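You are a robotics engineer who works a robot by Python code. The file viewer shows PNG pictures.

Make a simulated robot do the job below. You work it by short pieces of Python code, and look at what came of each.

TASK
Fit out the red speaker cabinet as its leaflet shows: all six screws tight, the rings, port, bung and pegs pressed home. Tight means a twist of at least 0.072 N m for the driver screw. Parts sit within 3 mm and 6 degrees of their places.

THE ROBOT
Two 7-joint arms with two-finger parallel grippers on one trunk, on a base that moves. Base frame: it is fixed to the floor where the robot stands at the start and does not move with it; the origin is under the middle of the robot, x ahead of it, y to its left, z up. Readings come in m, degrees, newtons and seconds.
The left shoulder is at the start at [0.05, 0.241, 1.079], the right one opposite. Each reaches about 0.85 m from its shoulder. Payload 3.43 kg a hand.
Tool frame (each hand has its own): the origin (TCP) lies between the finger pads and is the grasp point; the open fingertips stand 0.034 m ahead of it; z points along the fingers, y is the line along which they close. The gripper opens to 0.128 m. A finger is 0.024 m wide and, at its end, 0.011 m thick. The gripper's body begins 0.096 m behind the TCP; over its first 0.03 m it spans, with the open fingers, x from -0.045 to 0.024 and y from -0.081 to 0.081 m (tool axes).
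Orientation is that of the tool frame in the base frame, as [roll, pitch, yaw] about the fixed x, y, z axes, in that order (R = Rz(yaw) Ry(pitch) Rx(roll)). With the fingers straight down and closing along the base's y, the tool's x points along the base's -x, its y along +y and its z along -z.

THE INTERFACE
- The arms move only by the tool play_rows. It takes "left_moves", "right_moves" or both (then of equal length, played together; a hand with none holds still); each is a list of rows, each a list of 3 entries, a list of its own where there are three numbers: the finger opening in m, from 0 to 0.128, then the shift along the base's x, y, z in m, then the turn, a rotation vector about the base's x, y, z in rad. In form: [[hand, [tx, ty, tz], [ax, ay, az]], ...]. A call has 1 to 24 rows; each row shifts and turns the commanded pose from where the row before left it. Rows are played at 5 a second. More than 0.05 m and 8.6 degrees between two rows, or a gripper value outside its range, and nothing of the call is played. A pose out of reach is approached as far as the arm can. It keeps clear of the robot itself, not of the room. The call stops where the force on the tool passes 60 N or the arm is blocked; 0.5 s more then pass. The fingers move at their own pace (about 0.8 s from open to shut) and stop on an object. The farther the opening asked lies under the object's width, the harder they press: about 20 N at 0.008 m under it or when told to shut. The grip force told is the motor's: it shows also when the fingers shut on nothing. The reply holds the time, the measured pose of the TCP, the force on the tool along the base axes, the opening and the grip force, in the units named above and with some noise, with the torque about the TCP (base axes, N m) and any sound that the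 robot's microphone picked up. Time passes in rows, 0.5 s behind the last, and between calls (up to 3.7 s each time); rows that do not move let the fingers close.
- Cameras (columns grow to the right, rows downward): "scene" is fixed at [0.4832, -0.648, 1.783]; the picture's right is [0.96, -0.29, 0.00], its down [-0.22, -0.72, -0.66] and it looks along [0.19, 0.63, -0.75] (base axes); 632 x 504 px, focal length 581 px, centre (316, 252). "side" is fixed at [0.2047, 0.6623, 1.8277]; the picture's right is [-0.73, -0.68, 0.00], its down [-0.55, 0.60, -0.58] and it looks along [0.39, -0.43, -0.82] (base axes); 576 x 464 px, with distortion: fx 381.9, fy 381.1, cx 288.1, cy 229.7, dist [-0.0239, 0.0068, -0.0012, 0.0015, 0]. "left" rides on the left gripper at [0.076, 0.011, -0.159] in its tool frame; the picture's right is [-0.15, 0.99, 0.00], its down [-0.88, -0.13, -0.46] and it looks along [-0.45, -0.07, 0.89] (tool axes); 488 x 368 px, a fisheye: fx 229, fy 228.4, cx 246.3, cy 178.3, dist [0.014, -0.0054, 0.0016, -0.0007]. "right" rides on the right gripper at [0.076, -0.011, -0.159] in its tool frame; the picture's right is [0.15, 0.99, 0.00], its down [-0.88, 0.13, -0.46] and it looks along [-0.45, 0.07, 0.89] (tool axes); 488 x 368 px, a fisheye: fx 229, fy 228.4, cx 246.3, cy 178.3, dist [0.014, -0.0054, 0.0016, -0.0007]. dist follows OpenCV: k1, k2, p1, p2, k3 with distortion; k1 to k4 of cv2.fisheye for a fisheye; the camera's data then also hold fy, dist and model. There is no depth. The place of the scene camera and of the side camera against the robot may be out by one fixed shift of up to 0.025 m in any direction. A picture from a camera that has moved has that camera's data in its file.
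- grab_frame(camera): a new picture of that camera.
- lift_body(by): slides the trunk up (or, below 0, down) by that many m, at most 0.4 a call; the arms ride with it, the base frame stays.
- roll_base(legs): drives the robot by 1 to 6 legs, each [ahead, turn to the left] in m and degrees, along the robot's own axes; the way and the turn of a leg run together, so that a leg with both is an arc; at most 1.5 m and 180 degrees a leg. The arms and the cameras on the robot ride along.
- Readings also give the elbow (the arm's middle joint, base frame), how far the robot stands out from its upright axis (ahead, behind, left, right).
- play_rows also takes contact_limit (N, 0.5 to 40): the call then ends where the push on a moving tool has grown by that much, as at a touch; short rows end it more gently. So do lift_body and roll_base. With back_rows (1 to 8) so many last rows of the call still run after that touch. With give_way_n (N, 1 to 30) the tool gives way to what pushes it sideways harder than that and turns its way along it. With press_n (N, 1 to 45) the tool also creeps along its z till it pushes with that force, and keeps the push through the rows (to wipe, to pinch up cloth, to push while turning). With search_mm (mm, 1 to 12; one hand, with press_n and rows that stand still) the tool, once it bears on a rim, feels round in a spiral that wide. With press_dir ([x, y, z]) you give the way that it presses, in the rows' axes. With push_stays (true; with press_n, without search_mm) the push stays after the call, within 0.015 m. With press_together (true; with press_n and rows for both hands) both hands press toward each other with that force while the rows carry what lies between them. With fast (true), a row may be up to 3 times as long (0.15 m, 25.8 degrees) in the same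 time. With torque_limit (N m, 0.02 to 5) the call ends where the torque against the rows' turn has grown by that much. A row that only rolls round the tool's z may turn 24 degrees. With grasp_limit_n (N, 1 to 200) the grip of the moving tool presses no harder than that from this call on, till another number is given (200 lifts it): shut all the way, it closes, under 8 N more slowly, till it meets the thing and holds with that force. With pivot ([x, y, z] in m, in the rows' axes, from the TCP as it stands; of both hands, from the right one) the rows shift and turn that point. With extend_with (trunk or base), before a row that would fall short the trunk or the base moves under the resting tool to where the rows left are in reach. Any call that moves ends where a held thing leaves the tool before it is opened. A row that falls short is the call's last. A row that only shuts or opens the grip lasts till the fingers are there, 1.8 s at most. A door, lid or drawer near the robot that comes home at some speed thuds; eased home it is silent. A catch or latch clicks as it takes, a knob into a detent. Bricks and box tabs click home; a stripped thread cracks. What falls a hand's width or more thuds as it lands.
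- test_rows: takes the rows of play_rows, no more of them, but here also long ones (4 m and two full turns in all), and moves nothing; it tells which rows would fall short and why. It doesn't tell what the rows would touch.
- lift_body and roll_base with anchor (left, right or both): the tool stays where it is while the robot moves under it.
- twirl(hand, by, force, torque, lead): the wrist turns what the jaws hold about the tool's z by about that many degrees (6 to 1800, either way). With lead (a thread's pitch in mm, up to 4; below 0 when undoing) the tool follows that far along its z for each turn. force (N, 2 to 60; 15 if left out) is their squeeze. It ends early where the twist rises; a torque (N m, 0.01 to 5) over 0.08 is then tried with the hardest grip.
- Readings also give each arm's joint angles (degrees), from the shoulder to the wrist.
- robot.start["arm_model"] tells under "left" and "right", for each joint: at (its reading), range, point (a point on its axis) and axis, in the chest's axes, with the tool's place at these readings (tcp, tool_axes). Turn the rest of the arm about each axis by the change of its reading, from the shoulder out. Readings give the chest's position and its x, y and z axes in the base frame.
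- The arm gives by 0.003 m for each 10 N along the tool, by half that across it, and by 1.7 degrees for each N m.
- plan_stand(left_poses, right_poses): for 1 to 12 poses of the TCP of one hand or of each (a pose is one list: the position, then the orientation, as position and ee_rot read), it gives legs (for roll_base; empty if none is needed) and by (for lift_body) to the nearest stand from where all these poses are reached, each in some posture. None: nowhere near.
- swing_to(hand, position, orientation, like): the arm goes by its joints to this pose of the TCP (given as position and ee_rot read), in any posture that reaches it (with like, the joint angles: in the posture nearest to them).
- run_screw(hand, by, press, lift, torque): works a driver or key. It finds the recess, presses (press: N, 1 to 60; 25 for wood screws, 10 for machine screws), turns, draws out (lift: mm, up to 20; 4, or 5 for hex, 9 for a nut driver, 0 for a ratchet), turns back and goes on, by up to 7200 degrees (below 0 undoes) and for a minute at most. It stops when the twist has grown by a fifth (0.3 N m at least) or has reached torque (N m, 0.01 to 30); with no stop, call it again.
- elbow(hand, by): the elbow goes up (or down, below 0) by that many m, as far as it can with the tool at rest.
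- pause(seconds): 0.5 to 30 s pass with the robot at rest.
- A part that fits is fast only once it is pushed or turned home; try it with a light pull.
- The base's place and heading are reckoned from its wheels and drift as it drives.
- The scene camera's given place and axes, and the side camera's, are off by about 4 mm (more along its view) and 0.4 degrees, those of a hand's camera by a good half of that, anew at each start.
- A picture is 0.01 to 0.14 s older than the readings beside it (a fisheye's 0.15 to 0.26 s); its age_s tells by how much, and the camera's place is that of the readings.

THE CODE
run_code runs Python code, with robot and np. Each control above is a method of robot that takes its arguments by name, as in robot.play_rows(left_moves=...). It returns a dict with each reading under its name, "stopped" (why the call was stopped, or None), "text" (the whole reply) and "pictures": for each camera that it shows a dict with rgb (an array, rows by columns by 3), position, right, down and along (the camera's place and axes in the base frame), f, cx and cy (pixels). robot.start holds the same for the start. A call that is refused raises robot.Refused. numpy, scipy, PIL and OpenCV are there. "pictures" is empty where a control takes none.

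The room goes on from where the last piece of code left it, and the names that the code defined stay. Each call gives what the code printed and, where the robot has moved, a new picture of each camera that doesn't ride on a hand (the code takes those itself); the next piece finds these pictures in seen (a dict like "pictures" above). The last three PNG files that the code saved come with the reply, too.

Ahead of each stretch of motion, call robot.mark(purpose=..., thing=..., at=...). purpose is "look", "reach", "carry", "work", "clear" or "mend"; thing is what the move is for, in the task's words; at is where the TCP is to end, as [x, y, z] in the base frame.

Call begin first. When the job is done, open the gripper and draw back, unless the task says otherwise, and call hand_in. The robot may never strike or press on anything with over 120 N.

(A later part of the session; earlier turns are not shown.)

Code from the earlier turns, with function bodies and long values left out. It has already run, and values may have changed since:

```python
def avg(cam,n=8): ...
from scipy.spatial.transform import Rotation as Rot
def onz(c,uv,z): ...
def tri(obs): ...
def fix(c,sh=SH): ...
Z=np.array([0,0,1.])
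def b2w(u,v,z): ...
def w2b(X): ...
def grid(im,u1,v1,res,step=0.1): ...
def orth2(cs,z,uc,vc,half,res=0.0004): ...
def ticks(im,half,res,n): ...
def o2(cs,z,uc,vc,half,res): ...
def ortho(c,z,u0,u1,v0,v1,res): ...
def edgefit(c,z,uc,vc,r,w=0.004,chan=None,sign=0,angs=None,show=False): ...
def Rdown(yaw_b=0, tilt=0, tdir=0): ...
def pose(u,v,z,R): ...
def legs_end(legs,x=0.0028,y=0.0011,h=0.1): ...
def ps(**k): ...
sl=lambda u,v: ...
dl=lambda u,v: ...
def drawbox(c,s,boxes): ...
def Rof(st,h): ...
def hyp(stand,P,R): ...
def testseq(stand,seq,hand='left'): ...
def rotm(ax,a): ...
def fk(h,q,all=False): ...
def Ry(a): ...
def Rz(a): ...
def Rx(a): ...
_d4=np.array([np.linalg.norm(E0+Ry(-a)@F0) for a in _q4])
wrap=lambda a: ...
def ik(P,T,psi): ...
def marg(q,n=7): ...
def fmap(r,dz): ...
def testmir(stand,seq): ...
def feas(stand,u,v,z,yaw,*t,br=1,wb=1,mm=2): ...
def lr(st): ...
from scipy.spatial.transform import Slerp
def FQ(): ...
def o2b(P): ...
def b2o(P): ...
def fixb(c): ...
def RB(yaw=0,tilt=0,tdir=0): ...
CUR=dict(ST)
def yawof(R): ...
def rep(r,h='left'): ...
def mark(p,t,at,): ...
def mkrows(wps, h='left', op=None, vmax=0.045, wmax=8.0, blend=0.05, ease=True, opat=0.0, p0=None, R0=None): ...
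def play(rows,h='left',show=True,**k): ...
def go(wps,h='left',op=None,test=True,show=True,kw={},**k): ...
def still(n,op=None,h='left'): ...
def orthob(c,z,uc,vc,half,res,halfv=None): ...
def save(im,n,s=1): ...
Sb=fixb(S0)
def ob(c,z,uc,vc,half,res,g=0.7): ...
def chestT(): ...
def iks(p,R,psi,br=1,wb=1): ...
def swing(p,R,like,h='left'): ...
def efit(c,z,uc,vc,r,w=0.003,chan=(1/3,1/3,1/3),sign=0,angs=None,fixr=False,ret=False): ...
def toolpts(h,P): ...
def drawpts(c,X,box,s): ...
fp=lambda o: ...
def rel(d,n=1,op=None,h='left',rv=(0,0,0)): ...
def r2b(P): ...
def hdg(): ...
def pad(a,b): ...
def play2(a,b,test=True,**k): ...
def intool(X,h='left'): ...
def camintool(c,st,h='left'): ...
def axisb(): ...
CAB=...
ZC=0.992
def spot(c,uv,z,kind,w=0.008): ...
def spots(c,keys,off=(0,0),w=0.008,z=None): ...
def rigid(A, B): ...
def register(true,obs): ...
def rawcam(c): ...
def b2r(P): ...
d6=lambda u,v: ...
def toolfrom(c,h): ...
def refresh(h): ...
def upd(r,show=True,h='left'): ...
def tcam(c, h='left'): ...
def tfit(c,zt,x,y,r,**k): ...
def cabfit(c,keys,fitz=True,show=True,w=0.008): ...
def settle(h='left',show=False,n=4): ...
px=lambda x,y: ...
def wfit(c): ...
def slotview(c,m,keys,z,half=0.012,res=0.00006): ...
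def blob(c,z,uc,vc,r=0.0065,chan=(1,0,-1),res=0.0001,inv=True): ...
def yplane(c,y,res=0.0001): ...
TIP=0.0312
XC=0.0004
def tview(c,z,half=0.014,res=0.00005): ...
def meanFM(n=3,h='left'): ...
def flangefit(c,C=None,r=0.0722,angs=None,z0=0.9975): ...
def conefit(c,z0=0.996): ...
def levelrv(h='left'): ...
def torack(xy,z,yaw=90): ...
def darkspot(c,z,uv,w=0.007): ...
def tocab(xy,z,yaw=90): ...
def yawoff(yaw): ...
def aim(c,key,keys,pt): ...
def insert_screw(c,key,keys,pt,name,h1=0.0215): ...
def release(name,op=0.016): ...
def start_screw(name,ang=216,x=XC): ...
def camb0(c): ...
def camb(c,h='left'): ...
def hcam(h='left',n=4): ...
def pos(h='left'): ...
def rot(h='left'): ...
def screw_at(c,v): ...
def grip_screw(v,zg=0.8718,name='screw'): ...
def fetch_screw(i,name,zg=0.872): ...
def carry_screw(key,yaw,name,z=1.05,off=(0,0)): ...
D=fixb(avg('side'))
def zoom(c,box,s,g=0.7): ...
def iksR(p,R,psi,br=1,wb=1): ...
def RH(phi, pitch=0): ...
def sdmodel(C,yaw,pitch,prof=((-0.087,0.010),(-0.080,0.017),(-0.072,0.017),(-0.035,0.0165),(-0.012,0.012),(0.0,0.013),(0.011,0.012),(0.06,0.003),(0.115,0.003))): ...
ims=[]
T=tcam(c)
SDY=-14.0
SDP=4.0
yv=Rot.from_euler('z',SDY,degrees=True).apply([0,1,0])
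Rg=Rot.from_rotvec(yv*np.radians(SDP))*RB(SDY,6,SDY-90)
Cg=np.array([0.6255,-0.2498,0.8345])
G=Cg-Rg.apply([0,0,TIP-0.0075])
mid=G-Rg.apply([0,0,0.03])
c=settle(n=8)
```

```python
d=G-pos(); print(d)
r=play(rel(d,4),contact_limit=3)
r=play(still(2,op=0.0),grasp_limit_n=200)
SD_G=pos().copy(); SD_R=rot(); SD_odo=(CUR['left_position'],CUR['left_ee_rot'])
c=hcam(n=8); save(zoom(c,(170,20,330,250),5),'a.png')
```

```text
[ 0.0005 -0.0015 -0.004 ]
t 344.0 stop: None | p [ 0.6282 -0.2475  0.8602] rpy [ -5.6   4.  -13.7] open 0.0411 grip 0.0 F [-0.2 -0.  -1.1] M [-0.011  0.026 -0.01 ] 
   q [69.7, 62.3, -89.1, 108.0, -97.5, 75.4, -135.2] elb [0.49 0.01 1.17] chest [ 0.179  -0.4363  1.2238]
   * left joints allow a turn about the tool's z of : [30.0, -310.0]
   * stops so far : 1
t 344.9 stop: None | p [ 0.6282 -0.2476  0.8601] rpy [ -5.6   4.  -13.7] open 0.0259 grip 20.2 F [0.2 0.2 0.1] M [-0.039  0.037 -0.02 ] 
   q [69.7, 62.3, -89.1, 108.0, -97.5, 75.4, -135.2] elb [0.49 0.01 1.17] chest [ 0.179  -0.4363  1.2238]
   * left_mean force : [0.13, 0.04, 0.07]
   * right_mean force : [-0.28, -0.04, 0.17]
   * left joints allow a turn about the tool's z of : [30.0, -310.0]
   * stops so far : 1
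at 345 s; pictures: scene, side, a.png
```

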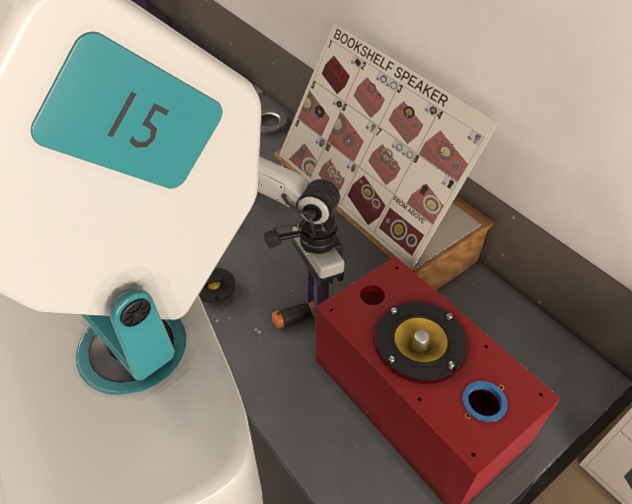

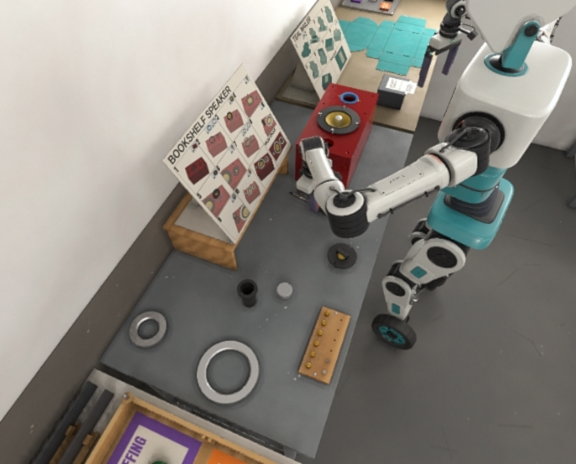

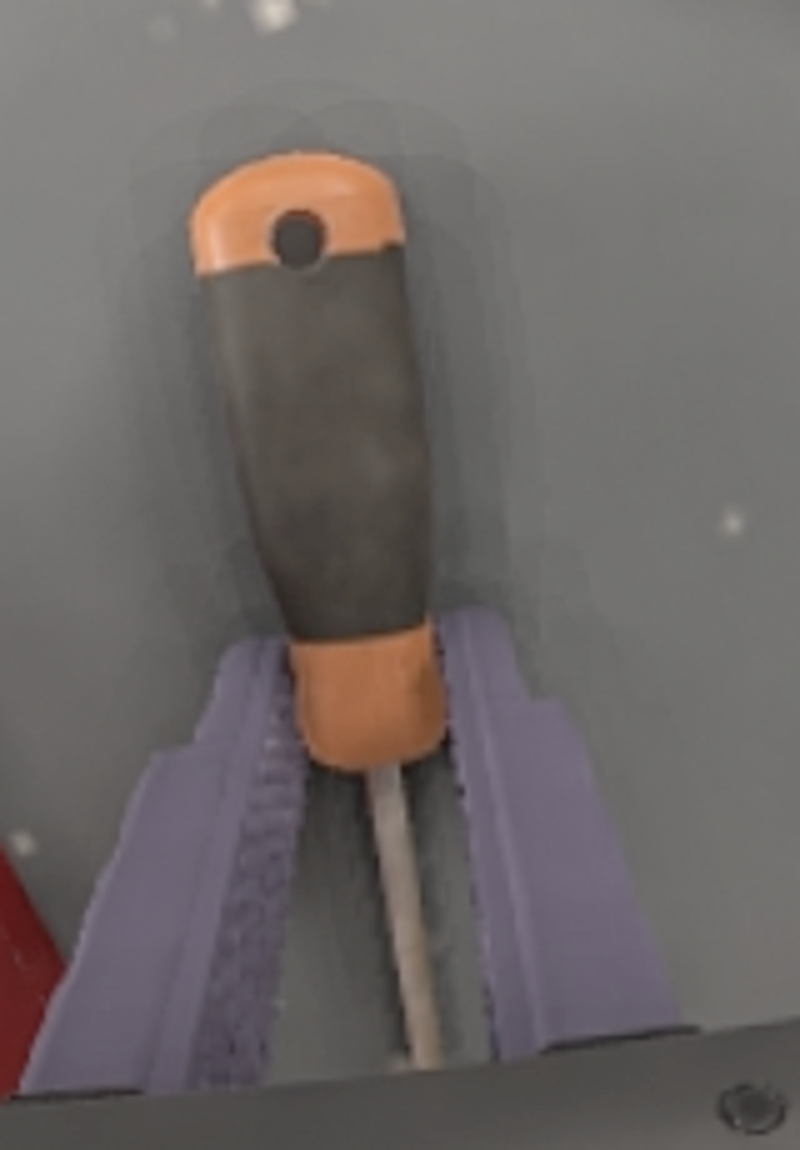

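```python
SD_c0=c
def boxd(X,lo,hi):
    X=np.atleast_2d(X); d=np.maximum(np.maximum(np.array(lo)-X,X-np.array(hi)),0); return np.linalg.norm(d,axis=1)
def leafd(X):
    X=np.atleast_2d(X); a=np.array([0.764,0.955]); b=np.array([0.913,1.216]); P=X[:,[0,2]]; t=np.clip((P-a)@(b-a)/((b-a)@(b-a)),0,1); d=np.linalg.norm(P-(a+t[:,None]*(b-a)),axis=1)
    dv=np.maximum(np.maximum(-0.367-X[:,1],X[:,1]-0.065),0); return np.hypot(d,dv)
BODY=np.array([[x,y,z] for x in(-0.045,0.024) for y in(-0.075,0,0.075) for z in(-0.096,-0.126,-0.16)]+[[0,y,z] for y in(-0.025,0.025) for z in (0.034,0,-0.05)]+[[0.09,0.01,-0.16]])
SDL=np.array([[x,0,0.0256] for x in np.linspace(-0.116,0.09,12)])
def walk(rows,p,R):
    out=[(p.copy(),R)]
    for o,d,a in rows:
        p=p+FQ().inv().apply(d); R=Rot.from_rotvec(FQ().inv().apply(a))*R; out.append((p.copy(),R))
    return out
def clear(rows,h,pts,q=True):
    for i,(p,R) in enumerate(walk(rows,pos(h),rot(h))):
        B=p+R.apply(BODY); X=p+R.apply(pts); cb=lambda Y:boxd(Y,(0.557,-0.695,0.8),(0.737,-0.342,ZC+0.0)).min()
        qq=(iks if h=='left' else iksR)(p,R,88)
        print(i,np.round(p,3),'cab body %.3f obj %.3f | leaf %.3f %.3f'%(cb(B),cb(X),leafd(B).min(),leafd(X).min()),None if qq is None else np.round(qq))
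HX=np.array([0.5833,-0.496,1.15]); PHI=-100; RL=RH(PHI)
PL=HX-RL.apply([0,0,0.0256])
R0=rot(); sl_=Slerp([0,1],Rot.concatenate([R0,RL]))
p=pos()
wpsL=[(p+[-0.004,0.012,0.06],None),((0.59,-0.235,1.02),sl_(0.08)),((0.585,-0.33,1.13),sl_(0.55)),(PL,RL)]
rowsL=mkrows(wpsL,blend=0.06); print(len(rowsL)); clear(rowsL,'left',SDL)
print(robot.test_rows(left_moves=rowsL[:24])['text'])
RR=RB(PHI+90); PR=HX+[0,0,0.088+0.034+0.012]
for psi in(70,80,90): print(np.round(iksR(PR,RR,psi)),np.round(iksR(HX+[0,0,0.057],RR,psi)))
```

```text
19
0 [ 0.628 -0.248  0.86 ] cab body 0.019 obj 0.065 | leaf 0.067 0.131 [  68.   62.  -87.  108.  -98.   76. -135.]
1 [ 0.627 -0.243  0.884] cab body 0.023 obj 0.070 | leaf 0.069 0.108 [  72.   64.  -88.  110.  -96.   78. -135.]
2 [ 0.621 -0.236  0.927] cab body 0.046 obj 0.077 | leaf 0.092 0.071 [  80.   67.  -90.  113.  -90.   82. -135.]
3 [ 0.608 -0.235  0.968] cab body 0.078 obj 0.081 | leaf 0.120 0.053 [  89.   69.  -93.  115.  -82.   85. -133.]
4 [ 0.596 -0.241  1.01 ] cab body 0.071 obj 0.079 | leaf 0.148 0.061 [  99.   70.  -97.  116.  -73.   88. -130.]
5 [ 0.591 -0.25   1.032] cab body 0.062 obj 0.076 | leaf 0.158 0.072 [ 102.   69.  -99.  113.  -66.   89. -128.]
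6 [ 0.589 -0.26   1.048] cab body 0.058 obj 0.071 | leaf 0.164 0.080 [ 104.   69. -100.  109.  -59.   89. -126.]
7 [ 0.588 -0.273  1.064] cab body 0.061 obj 0.063 | leaf 0.171 0.089 [ 104.   68. -100.  106.  -53.   89. -123.]
8 [ 0.587 -0.287  1.08 ] cab body 0.072 obj 0.053 | leaf 0.168 0.099 [ 104.   67. -100.  104.  -47.   88. -120.]
9 [ 0.587 -0.3    1.095] cab body 0.082 obj 0.045 | leaf 0.163 0.109 [ 104.   67.  -99.  102.  -41.   87. -117.]
10 [ 0.586 -0.315  1.108] cab body 0.088 obj 0.036 | leaf 0.156 0.120 [ 102.   67.  -99.  101.  -36.   85. -113.]
11 [ 0.586 -0.331  1.119] cab body 0.098 obj 0.029 | leaf 0.149 0.130 [ 101.   67.  -98.  101.  -31.   82. -110.]
12 [ 0.586 -0.349  1.127] cab body 0.110 obj 0.030 | leaf 0.143 0.140 [  98.   67.  -97.  101.  -27.   78. -106.]
13 [ 0.586 -0.368  1.134] cab body 0.121 obj 0.032 | leaf 0.138 0.150 [  95.   67.  -96.  103.  -23.   73. -103.]
14 [ 0.586 -0.388  1.138] cab body 0.129 obj 0.033 | leaf 0.134 0.162 [  92.   67.  -94.  105.  -19.   66. -101.]
15 [ 0.587 -0.409  1.141] cab body 0.126 obj 0.033 | leaf 0.131 0.176 [ 88.  67. -92. 107. -15.  60. -99.]
16 [ 0.587 -0.43   1.144] cab body 0.116 obj 0.035 | leaf 0.132 0.194 [ 84.  67. -91. 110. -11.  52. -99.]
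17 [ 0.587 -0.451  1.147] cab body 0.112 obj 0.038 | leaf 0.134 0.214 [  81.   66.  -90.  113.   -6.   44. -100.]
18 [ 0.588 -0.465  1.149] cab body 0.114 obj 0.041 | leaf 0.137 0.229 [  79.   65.  -90.  115.   -1.   39. -102.]
19 [ 0.588 -0.471  1.15 ] cab body 0.113 obj 0.042 | leaf 0.139 0.236 [  78.   65.  -91.  116.    1.   36. -103.]
every row is in reach
[ 128.    1.  -88.   64.  -56.  108. -113.] [ 122.    5.  -91.   78.  -59.   98. -108.]
[ 123.    1.  -79.   64.  -63.  113. -110.] [ 116.    5.  -83.   78.  -66.  104. -105.]
[ 118.   -1.  -71.   64.  -70.  118. -108.] [ 110.    4.  -75.   78.  -73.  110. -103.]
at 345 s; pictures: scene, side
```

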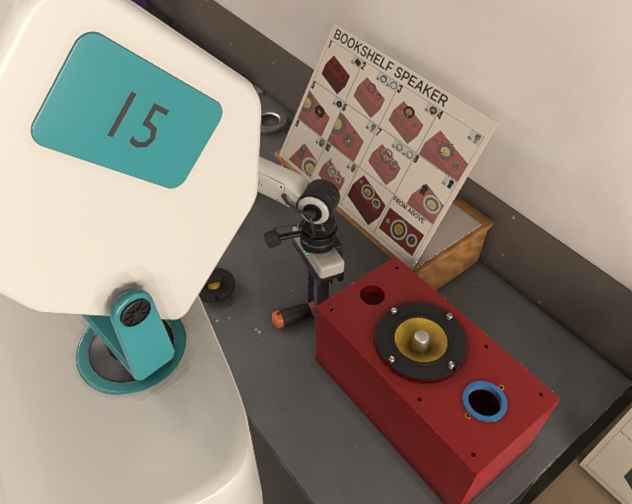

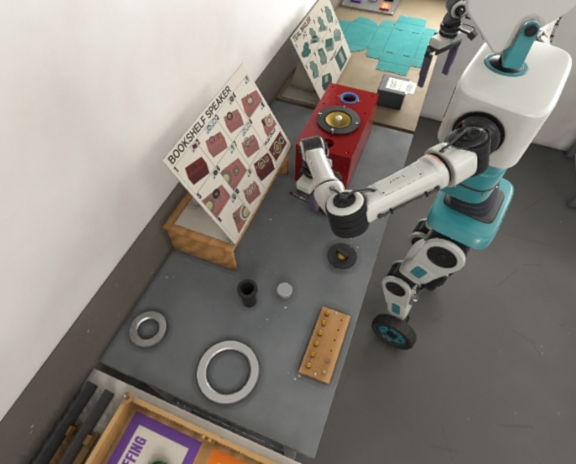

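```python
mark('carry','screwdriver',PL)
r=go([(p+[-0.005,0.012,0.06],None)],vmax=0.025)
c=hcam(n=8); save(np.hstack([zoom(SD_c0,(190,30,310,250),4),zoom(c,(190,30,310,250),4)]),'a.png')
```

```text
t 346.6 stop: None | p [ 0.6236 -0.2348  0.9195] rpy [ -5.7   4.  -13.6] open 0.0259 grip 20.0 F [-1.4  0.1 -0.2] M [ 0.015 -0.017  0.02 ] 
   q [74.7, 67.0, -85.0, 113.1, -92.2, 82.7, -135.3] elb [0.47 0.03 1.19] chest [ 0.1791 -0.4363  1.2238]
   * left joints allow a turn about the tool's z of : [30.0, -300.0]
   * stops so far : 1
at 347 s; pictures: scene, side, a.png
```

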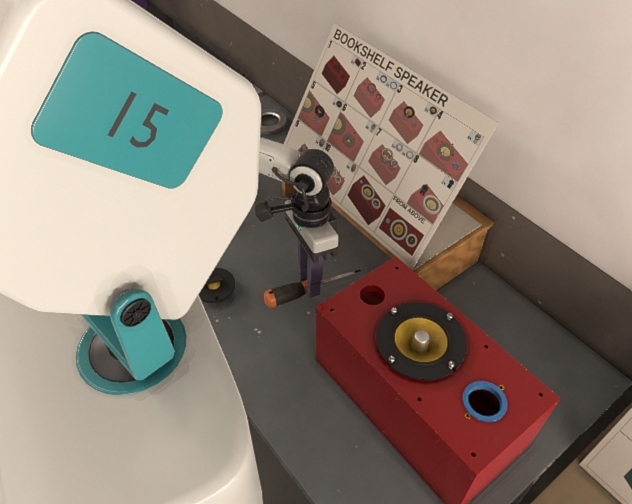

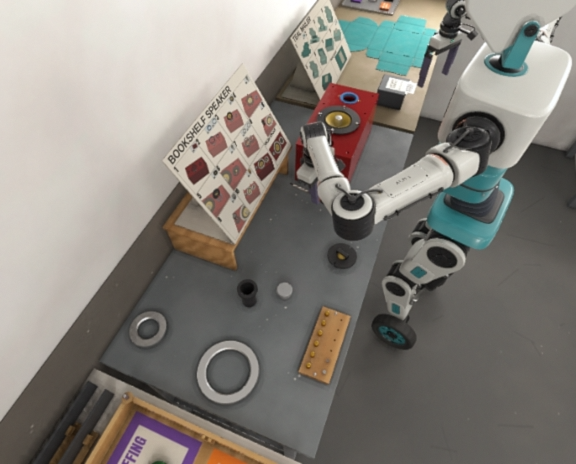

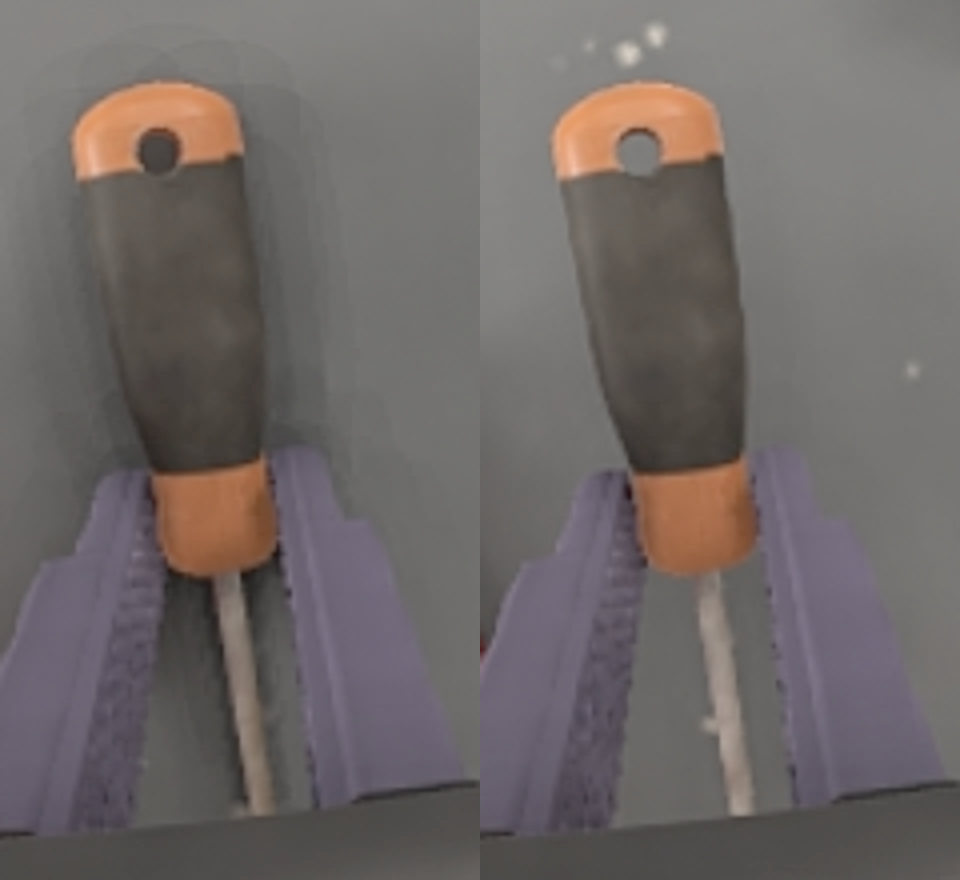

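```python
R0=rot(); sl_=Slerp([0,1],Rot.concatenate([R0,RL]))
wpsL=[((0.59,-0.235,1.02),sl_(0.08)),((0.585,-0.33,1.135),sl_(0.55)),(PL,RL)]
rowsL=mkrows(wpsL,blend=0.06)
PRh=HX+[0,0,0.058]; PRpre=PRh+RR.apply([0.065,0,0])
wpsR=[((0.45,-0.78,1.13),RB(-24)),(PRpre,RR)]
rowsR=mkrows(wpsR,'right',op=0.06,vmax=0.031,blend=0.1)
print(len(rowsL),len(rowsR),PRpre)
mark('carry','screwdriver',PL)
r=play2(rowsL,rowsR)
cL=settle(n=8); cR=hcam('right',8); S=fixb(avg('scene')); D=fixb(avg('side'))
save(cL['rgb'],'a.png',2); save(cR['rgb'],'b.png',2)
```

```text
18 18 [ 0.5193 -0.4847  1.208 ]
t 350.7 stop: None | p [ 0.5886 -0.4704  1.1485] rpy [-40.1  89.5  40.2] open 0.0259 grip 20.4 F [-0.7  0.1 -1.4] M [ 0.008 -0.035  0.05 ] 
   q [65.5, 64.4, -74.8, 116.6, -10.6, 36.1, -92.7] elb [0.47 0.02 1.16] chest [ 0.1777 -0.4367  1.2224]
   * left joints allow a turn about the tool's z of : [120.0, -310.0]
   * right joints allow a turn about the tool's z of : [310.0, -80.0]
   * stops so far : 1
t None stop: None | p [ 0.519  -0.4853  1.2082] rpy [ -0.    0.2 -10. ] open 0.06 grip 0.0 F [0.1 0.5 0.4] M [-0.002 -0.032  0.   ] 
   q [123.6, 8.3, -86.1, 90.9, -56.2, 97.3, -96.5] elb [ 0.42 -0.76  1.39] chest [ 0.1777 -0.4367  1.2224]
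at 351 s; pictures: scene, side, a.png, b.png
```

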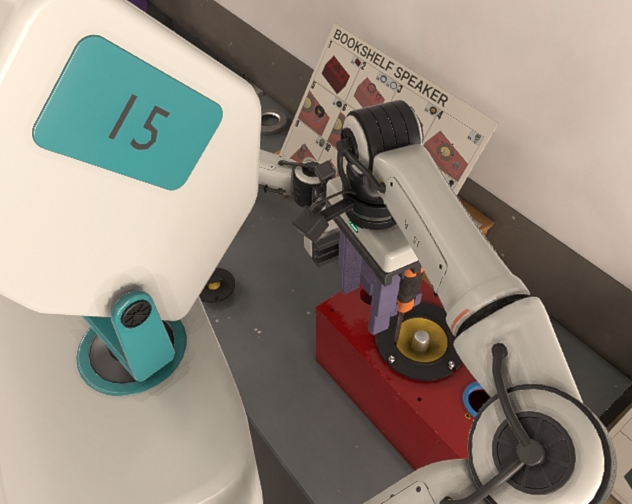

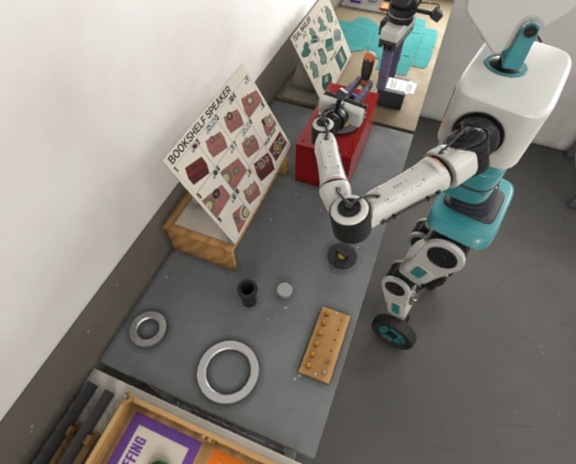

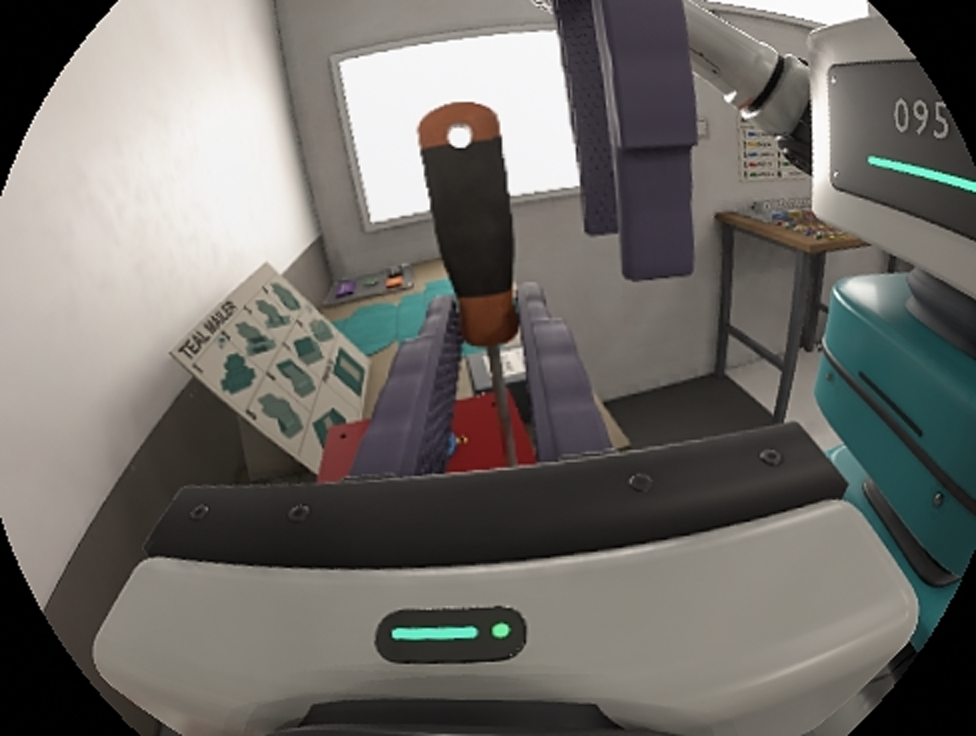

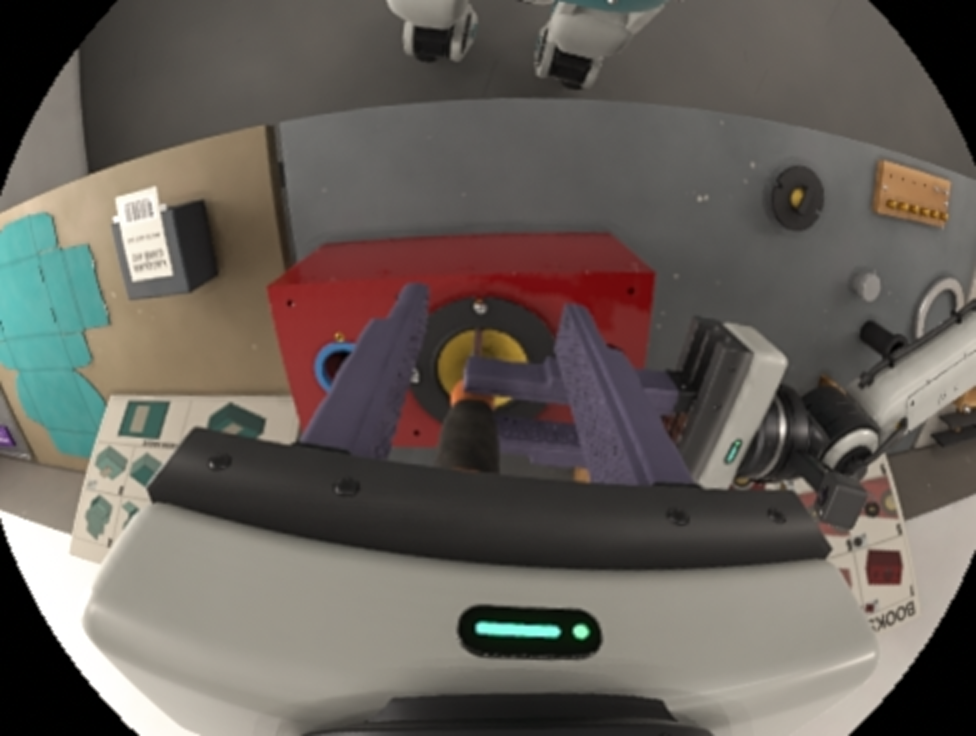

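```python
def fingpts(op,tip=0.034,zs=(0,)):
    return np.array([[x,s*op/2,z] for s in(-1,1) for x in(-0.012,0.012) for z in (tip,)+tuple(zs)])
XR=toolpts('right',fingpts(0.06,zs=(0,-0.03)))
XS=toolpts('left',[[x,0,0.0256] for x in(0.088,0.075,0.04,0,-0.012,-0.05,-0.114)])
XL=toolpts('left',np.array([[x+XC,s*(0.013+t),TIP] for s in(-1,1) for x in(-0.012,0.012) for t in (0,0.011)]))
save(drawpts(cL,np.r_[XR,XS,XL],(190,10,370,250),5),'a.png'); save(drawpts(cR,np.r_[XR,XS,XL],(170,120,330,250),6),'b.png')
print(intool(XS,'right'))
print(intool(o2b(CUR['left_position'])),intool(o2b(CUR['right_position']),'right'))
```

```text
[[-0.0654  0.0005 -0.0283]
 [-0.0655  0.0006 -0.0153]
 [-0.0658  0.0008  0.0197]
 [-0.0662  0.001   0.0597]
 [-0.0663  0.0011  0.0717]
 [-0.0666  0.0013  0.1097]
 [-0.0671  0.0017  0.1737]]
[0.0014 0.0026 0.0017] [-0.0014  0.0004  0.001 ]
at 351 s; pictures: a.png, b.png
```

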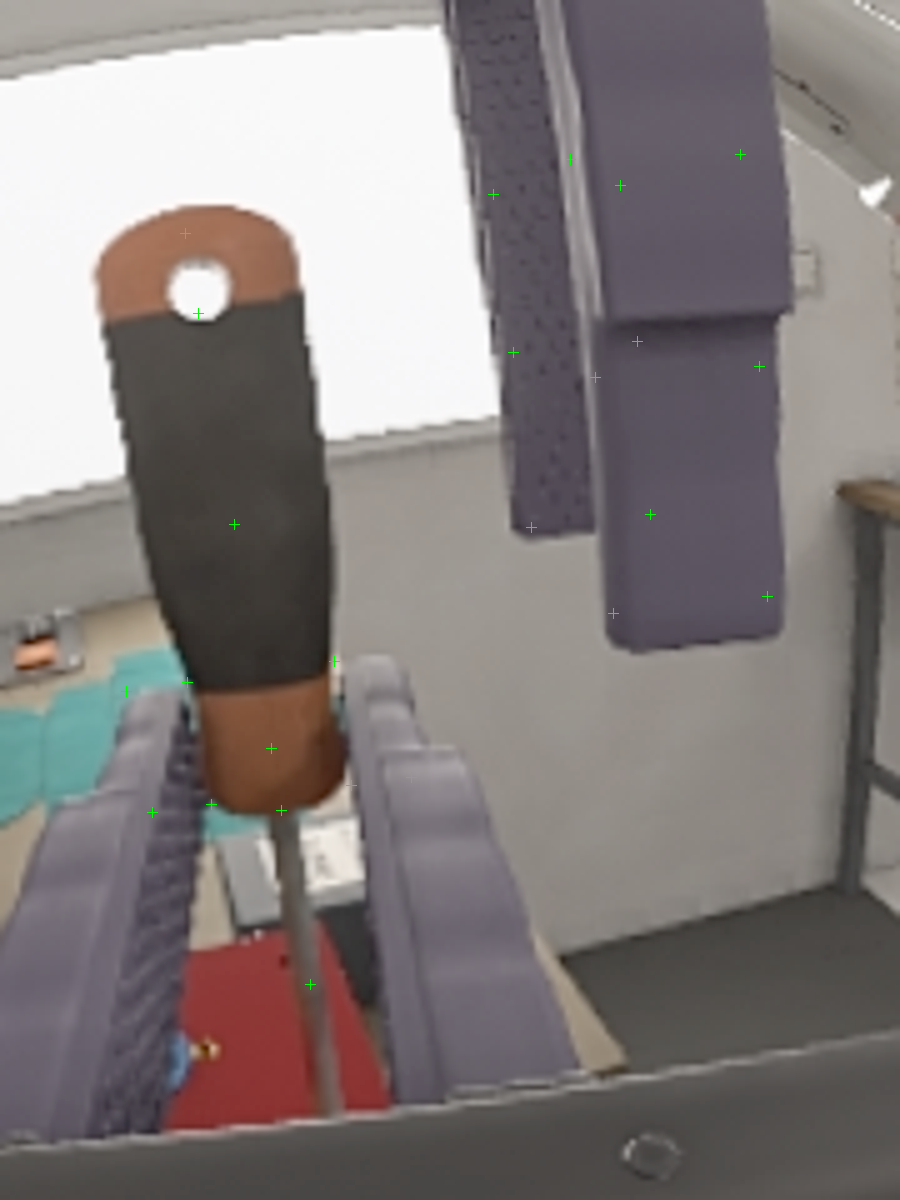

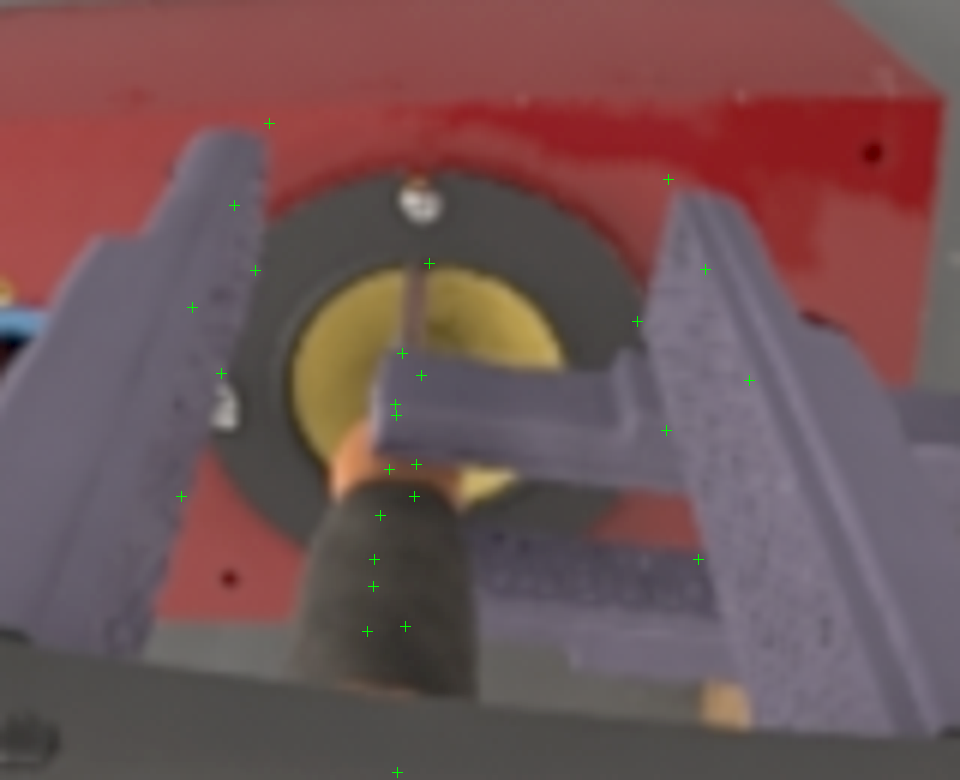

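```python
def raw(h): return o2b(CUR[h+'_position']),FQ().inv()*Rot.from_euler('xyz',CUR[h+'_ee_rot'],degrees=True)
print('left x axis',rot().apply([1,0,0]),raw('left')[1].apply([1,0,0]),'right z',rot('right').apply([0,0,1]),raw('right')[1].apply([0,0,1]))
d=rot('right').apply([-0.0615,-0.002,0.005])
mark('reach','screwdriver',pos('right')+d)
r=go([(pos('right')+d,None)],'right',vmax=0.022,kw=dict())
cR=settle('right',n=8); cL=hcam('left',8)
XR=toolpts('right',fingpts(0.06,zs=(0,-0.03)))
XS=toolpts('left',[[x,0.0008,0.0256] for x in(0.0925,0.075,0.04,0,-0.012,-0.05,-0.114)])
save(drawpts(cL,np.r_[XR,XS],(170,10,330,250),5),'a.png'); save(drawpts(cR,np.r_[XR,XS],(170,80,330,250),6),'b.png')
print(intool(XS,'right'))
```

```text
left x axis [-0.0072 -0.0058  1.    ] [-0.0054 -0.0045  1.    ] right z [-0.0021  0.0016 -1.    ] [-0.0014  0.002  -1.    ]
t 352.5 stop: None | p [ 0.5787 -0.4981  1.2034] rpy [ -0.    0.2 -10. ] open 0.06 grip 0.0 F [-0.5 -0.5  0.2] M [ 0.065 -0.025  0.   ] 
   q [120.1, 5.7, -88.2, 78.9, -60.9, 99.8, -106.3] elb [ 0.43 -0.75  1.38] chest [ 0.1777 -0.4366  1.2224]
   * right joints allow a turn about the tool's z of : [310.0, -70.0]
   * stops so far : 1
[[-0.0035  0.0021 -0.0384]
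 [-0.0036  0.0021 -0.0209]
 [-0.0037  0.002   0.0141]
 [-0.0039  0.0019  0.0541]
 [-0.0039  0.0019  0.0661]
 [-0.0041  0.0018  0.1041]
 [-0.0043  0.0017  0.1681]]
at 353 s; pictures: scene, side, a.png, b.png
```

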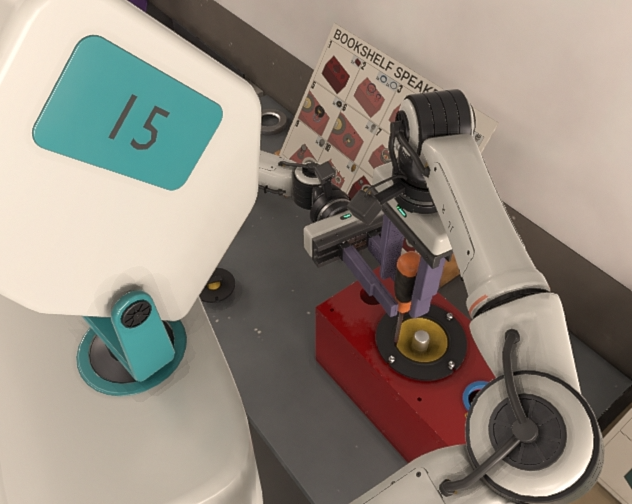

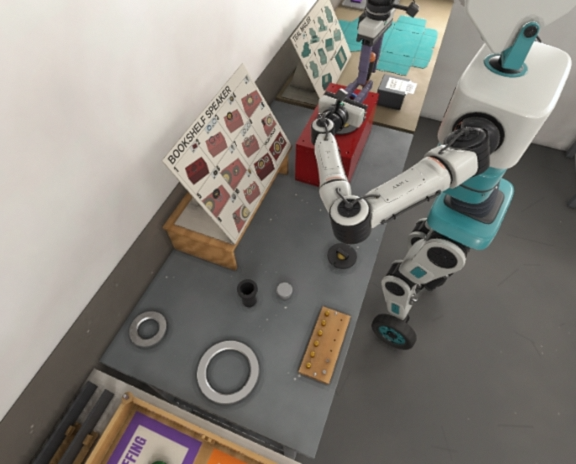

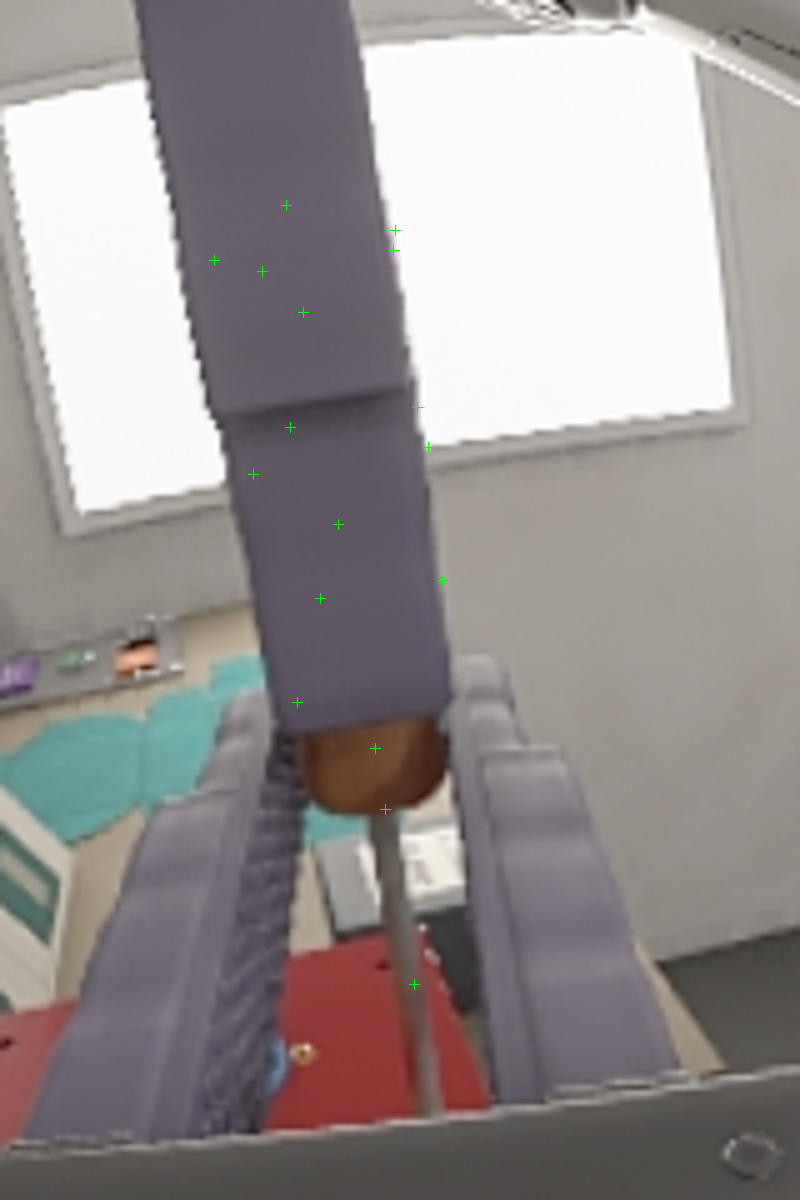

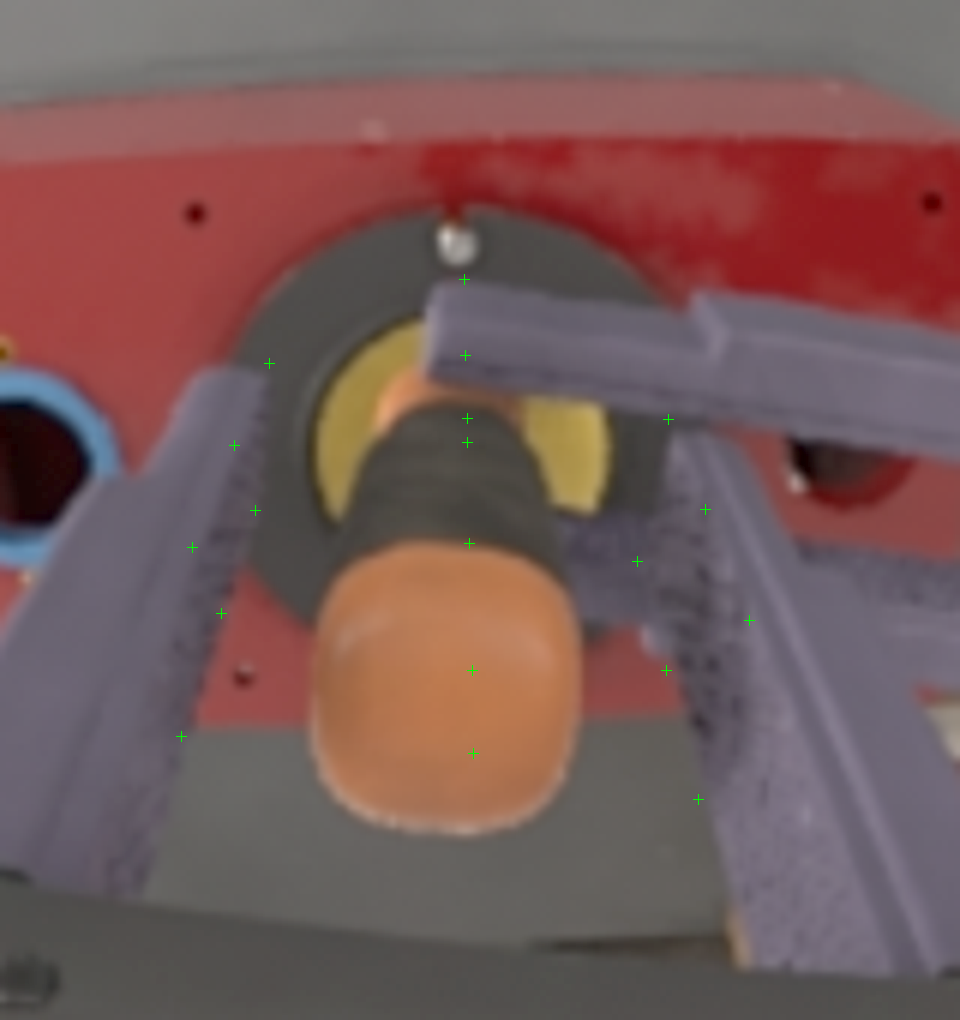

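```python
T=tcam(cL); px_=lambda x,y:(170+x/5-.5,10+y/5-.5)
print(onz(T,[px_(272,680),px_(448,660),px_(226,440),px_(420,425)],0.0256-0.041))
print(onz(T,[px_(210,380),px_(408,340),px_(140,30),px_(353,20)],0.0256-0.047))
```

```text
[[ 0.0282 -0.0084 -0.0154]
 [ 0.0276  0.015  -0.0154]
 [ 0.0607 -0.0085 -0.0154]
 [ 0.0587  0.0156 -0.0154]]
[[ 0.0688 -0.0081 -0.0214]
 [ 0.0697  0.0155 -0.0214]
 [ 0.1127 -0.0091 -0.0214]
 [ 0.1091  0.015  -0.0214]]
at 353 s; pictures: none, as the robot has not moved
```

```python
d=rot('right').apply([-0.0025,-0.0011,0])
mark('reach','screwdriver',pos('right')+d)
r=play(rel(d,1,op=0.046,h='right',rv=(0,0,5))+still(1,h='right',op=0.046)+still(2,op=0.0,h='right'),'right'); rep({},'left')
cR=hcam('right',8); cL=hcam('left',8)
save(zoom(cL,(170,10,330,250),4),'a.png'); save(zoom(cR,(170,80,330,250),5),'b.png')
```

```text
t 354.3 stop: None | p [ 0.5804 -0.4997  1.2041] rpy [ 0.   0.1 -5.2] open 0.0294 grip 19.8 F [-0.3 -0.6  0. ] M [0.03  0.021 0.02 ] 
   q [120.2, 5.8, -88.6, 78.7, -61.0, 99.7, -111.7] elb [ 0.43 -0.75  1.38] chest [ 0.1787 -0.4371  1.2219]
   * left_mean force : [-0.16, 0.28, -0.7]
   * right_mean force : [-0.02, 0.22, 0.09]
   * right joints allow a turn about the tool's z of : [320.0, -60.0]
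   * stops so far : 1
t None stop: None | p [ 0.5878 -0.4716  1.1493] rpy [-137.7   89.9  -57.5] open 0.0259 grip 21.1 F [-0.1 -0.3 -1.2] M [0.026 0.011 0.04 ] 
   q [64.9, 64.3, -74.5, 116.5, -10.2, 36.2, -93.2] elb [0.48 0.02 1.16] chest [ 0.1787 -0.4371  1.2219]
at 354 s; pictures: scene, side, a.png, b.png
```

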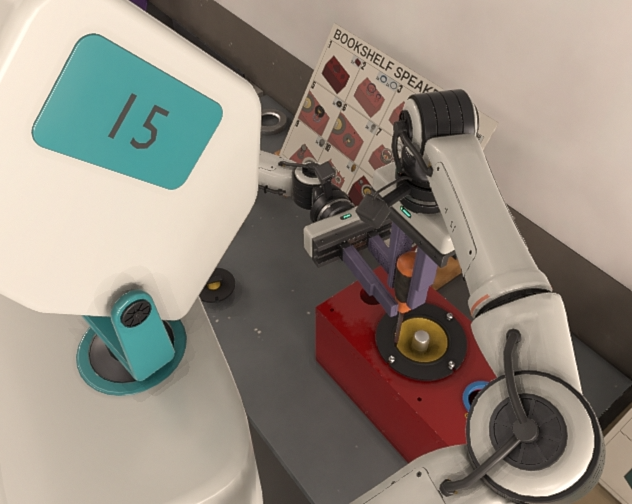

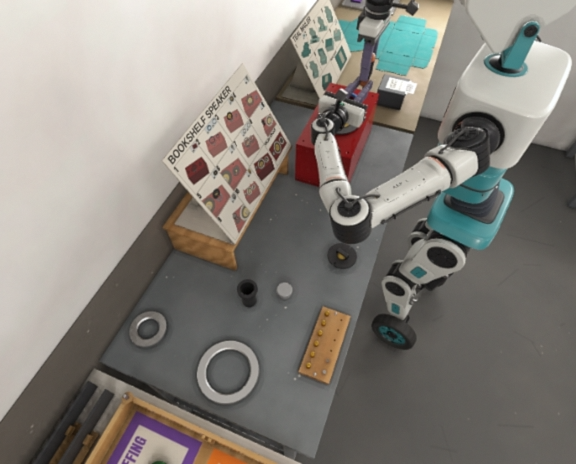

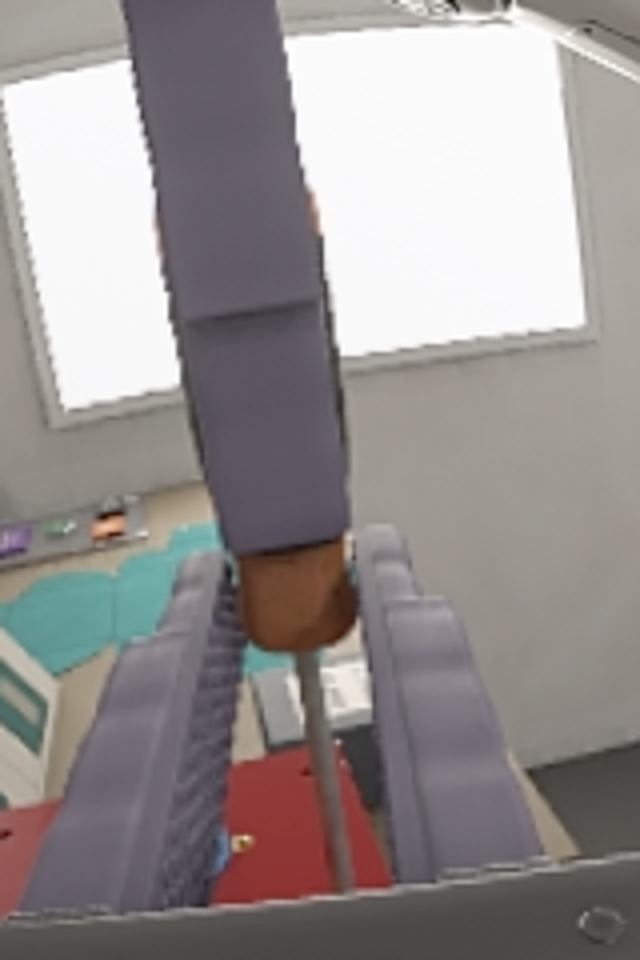

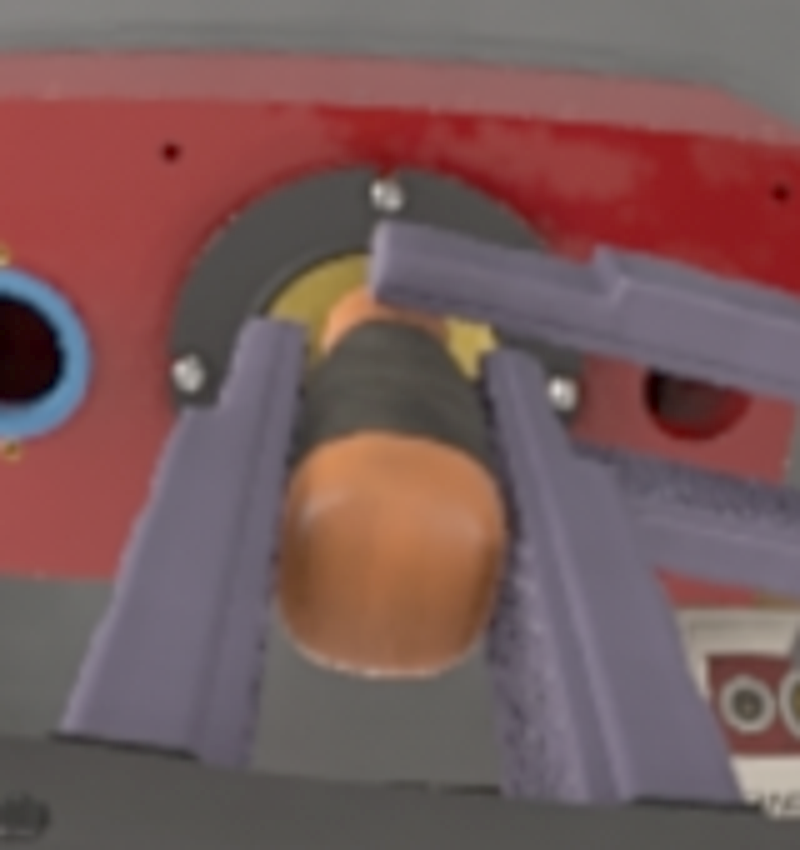

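```python
HO=dict(L=(pos().copy(),rot()),R=(pos('right').copy(),rot('right')),Lraw=raw('left'),Rraw=raw('right'),cL=cL,cR=cR)
WP=np.array([0.635,-0.345,1.07]); WR=RH(-93,22)
p=pos(); b=p-rot().apply([0,0,0.07])
rows=still(2,op=0.05)+mkrows([(b,None),(WP,WR)],op=0.09,blend=0.04,vmax=0.035)
clear(rows,'left',np.array([[0,0.05,0.034],[0,-0.05,0.034]]))
print(robot.test_rows(left_moves=rows)['text'])
mark('clear','screwdriver',WP)
r=play(rows)
cL=settle(n=12); cR=hcam('right',12); save(cL['rgb'],'a.png',2); save(zoom(cR,(170,80,330,250),6),'b.png')
```

```text
0 [ 0.588 -0.472  1.149] cab body 0.112 obj 0.157 | leaf 0.139 0.258 [  79.   65.  -91.  116.    2.   36. -103.]
1 [ 0.588 -0.472  1.149] cab body 0.112 obj 0.157 | leaf 0.139 0.258 [  79.   65.  -91.  116.    2.   36. -103.]
2 [ 0.588 -0.472  1.149] cab body 0.112 obj 0.157 | leaf 0.139 0.258 [  79.   65.  -91.  116.    2.   36. -103.]
3 [ 0.591 -0.455  1.149] cab body 0.112 obj 0.157 | leaf 0.136 0.246 [  77.   67.  -89.  116.    1.   39. -102.]
4 [ 0.596 -0.424  1.148] cab body 0.111 obj 0.156 | leaf 0.131 0.227 [  74.   71.  -86.  114.   -1.   45. -101.]
5 [ 0.604 -0.398  1.137] cab body 0.108 obj 0.144 | leaf 0.123 0.203 [ 71.  75. -82. 113.  -5.  48. -98.]
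6 [ 0.615 -0.379  1.116] cab body 0.110 obj 0.118 | leaf 0.118 0.175 [ 70.  77. -80. 112. -14.  49. -92.]
7 [ 0.625 -0.361  1.092] cab body 0.091 obj 0.091 | leaf 0.107 0.147 [ 69.  78. -78. 111. -22.  49. -86.]
8 [ 0.632 -0.35   1.077] cab body 0.073 obj 0.073 | leaf 0.100 0.129 [ 68.  79. -78. 111. -27.  50. -82.]
9 [ 0.635 -0.345  1.07 ] cab body 0.065 obj 0.065 | leaf 0.096 0.121 [ 68.  79. -77. 110. -30.  50. -80.]
every row is in reach
t 357.6 stop: None | p [ 0.6341 -0.3461  1.0691] rpy [-0.2 68.2 86.7] open 0.0898 grip 0.1 F [-0.9  0.   0. ] M [ 0.002 -0.022  0.02 ] 
   q [66.2, 79.2, -75.5, 110.6, -30.3, 49.7, -80.1] elb [0.42 0.06 1.19] chest [ 0.1787 -0.4371  1.2219]
   * left joints allow a turn about the tool's z of : [90.0, -260.0]
   * stops so far : 1
at 358 s; pictures: scene, side, a.png, b.png
```

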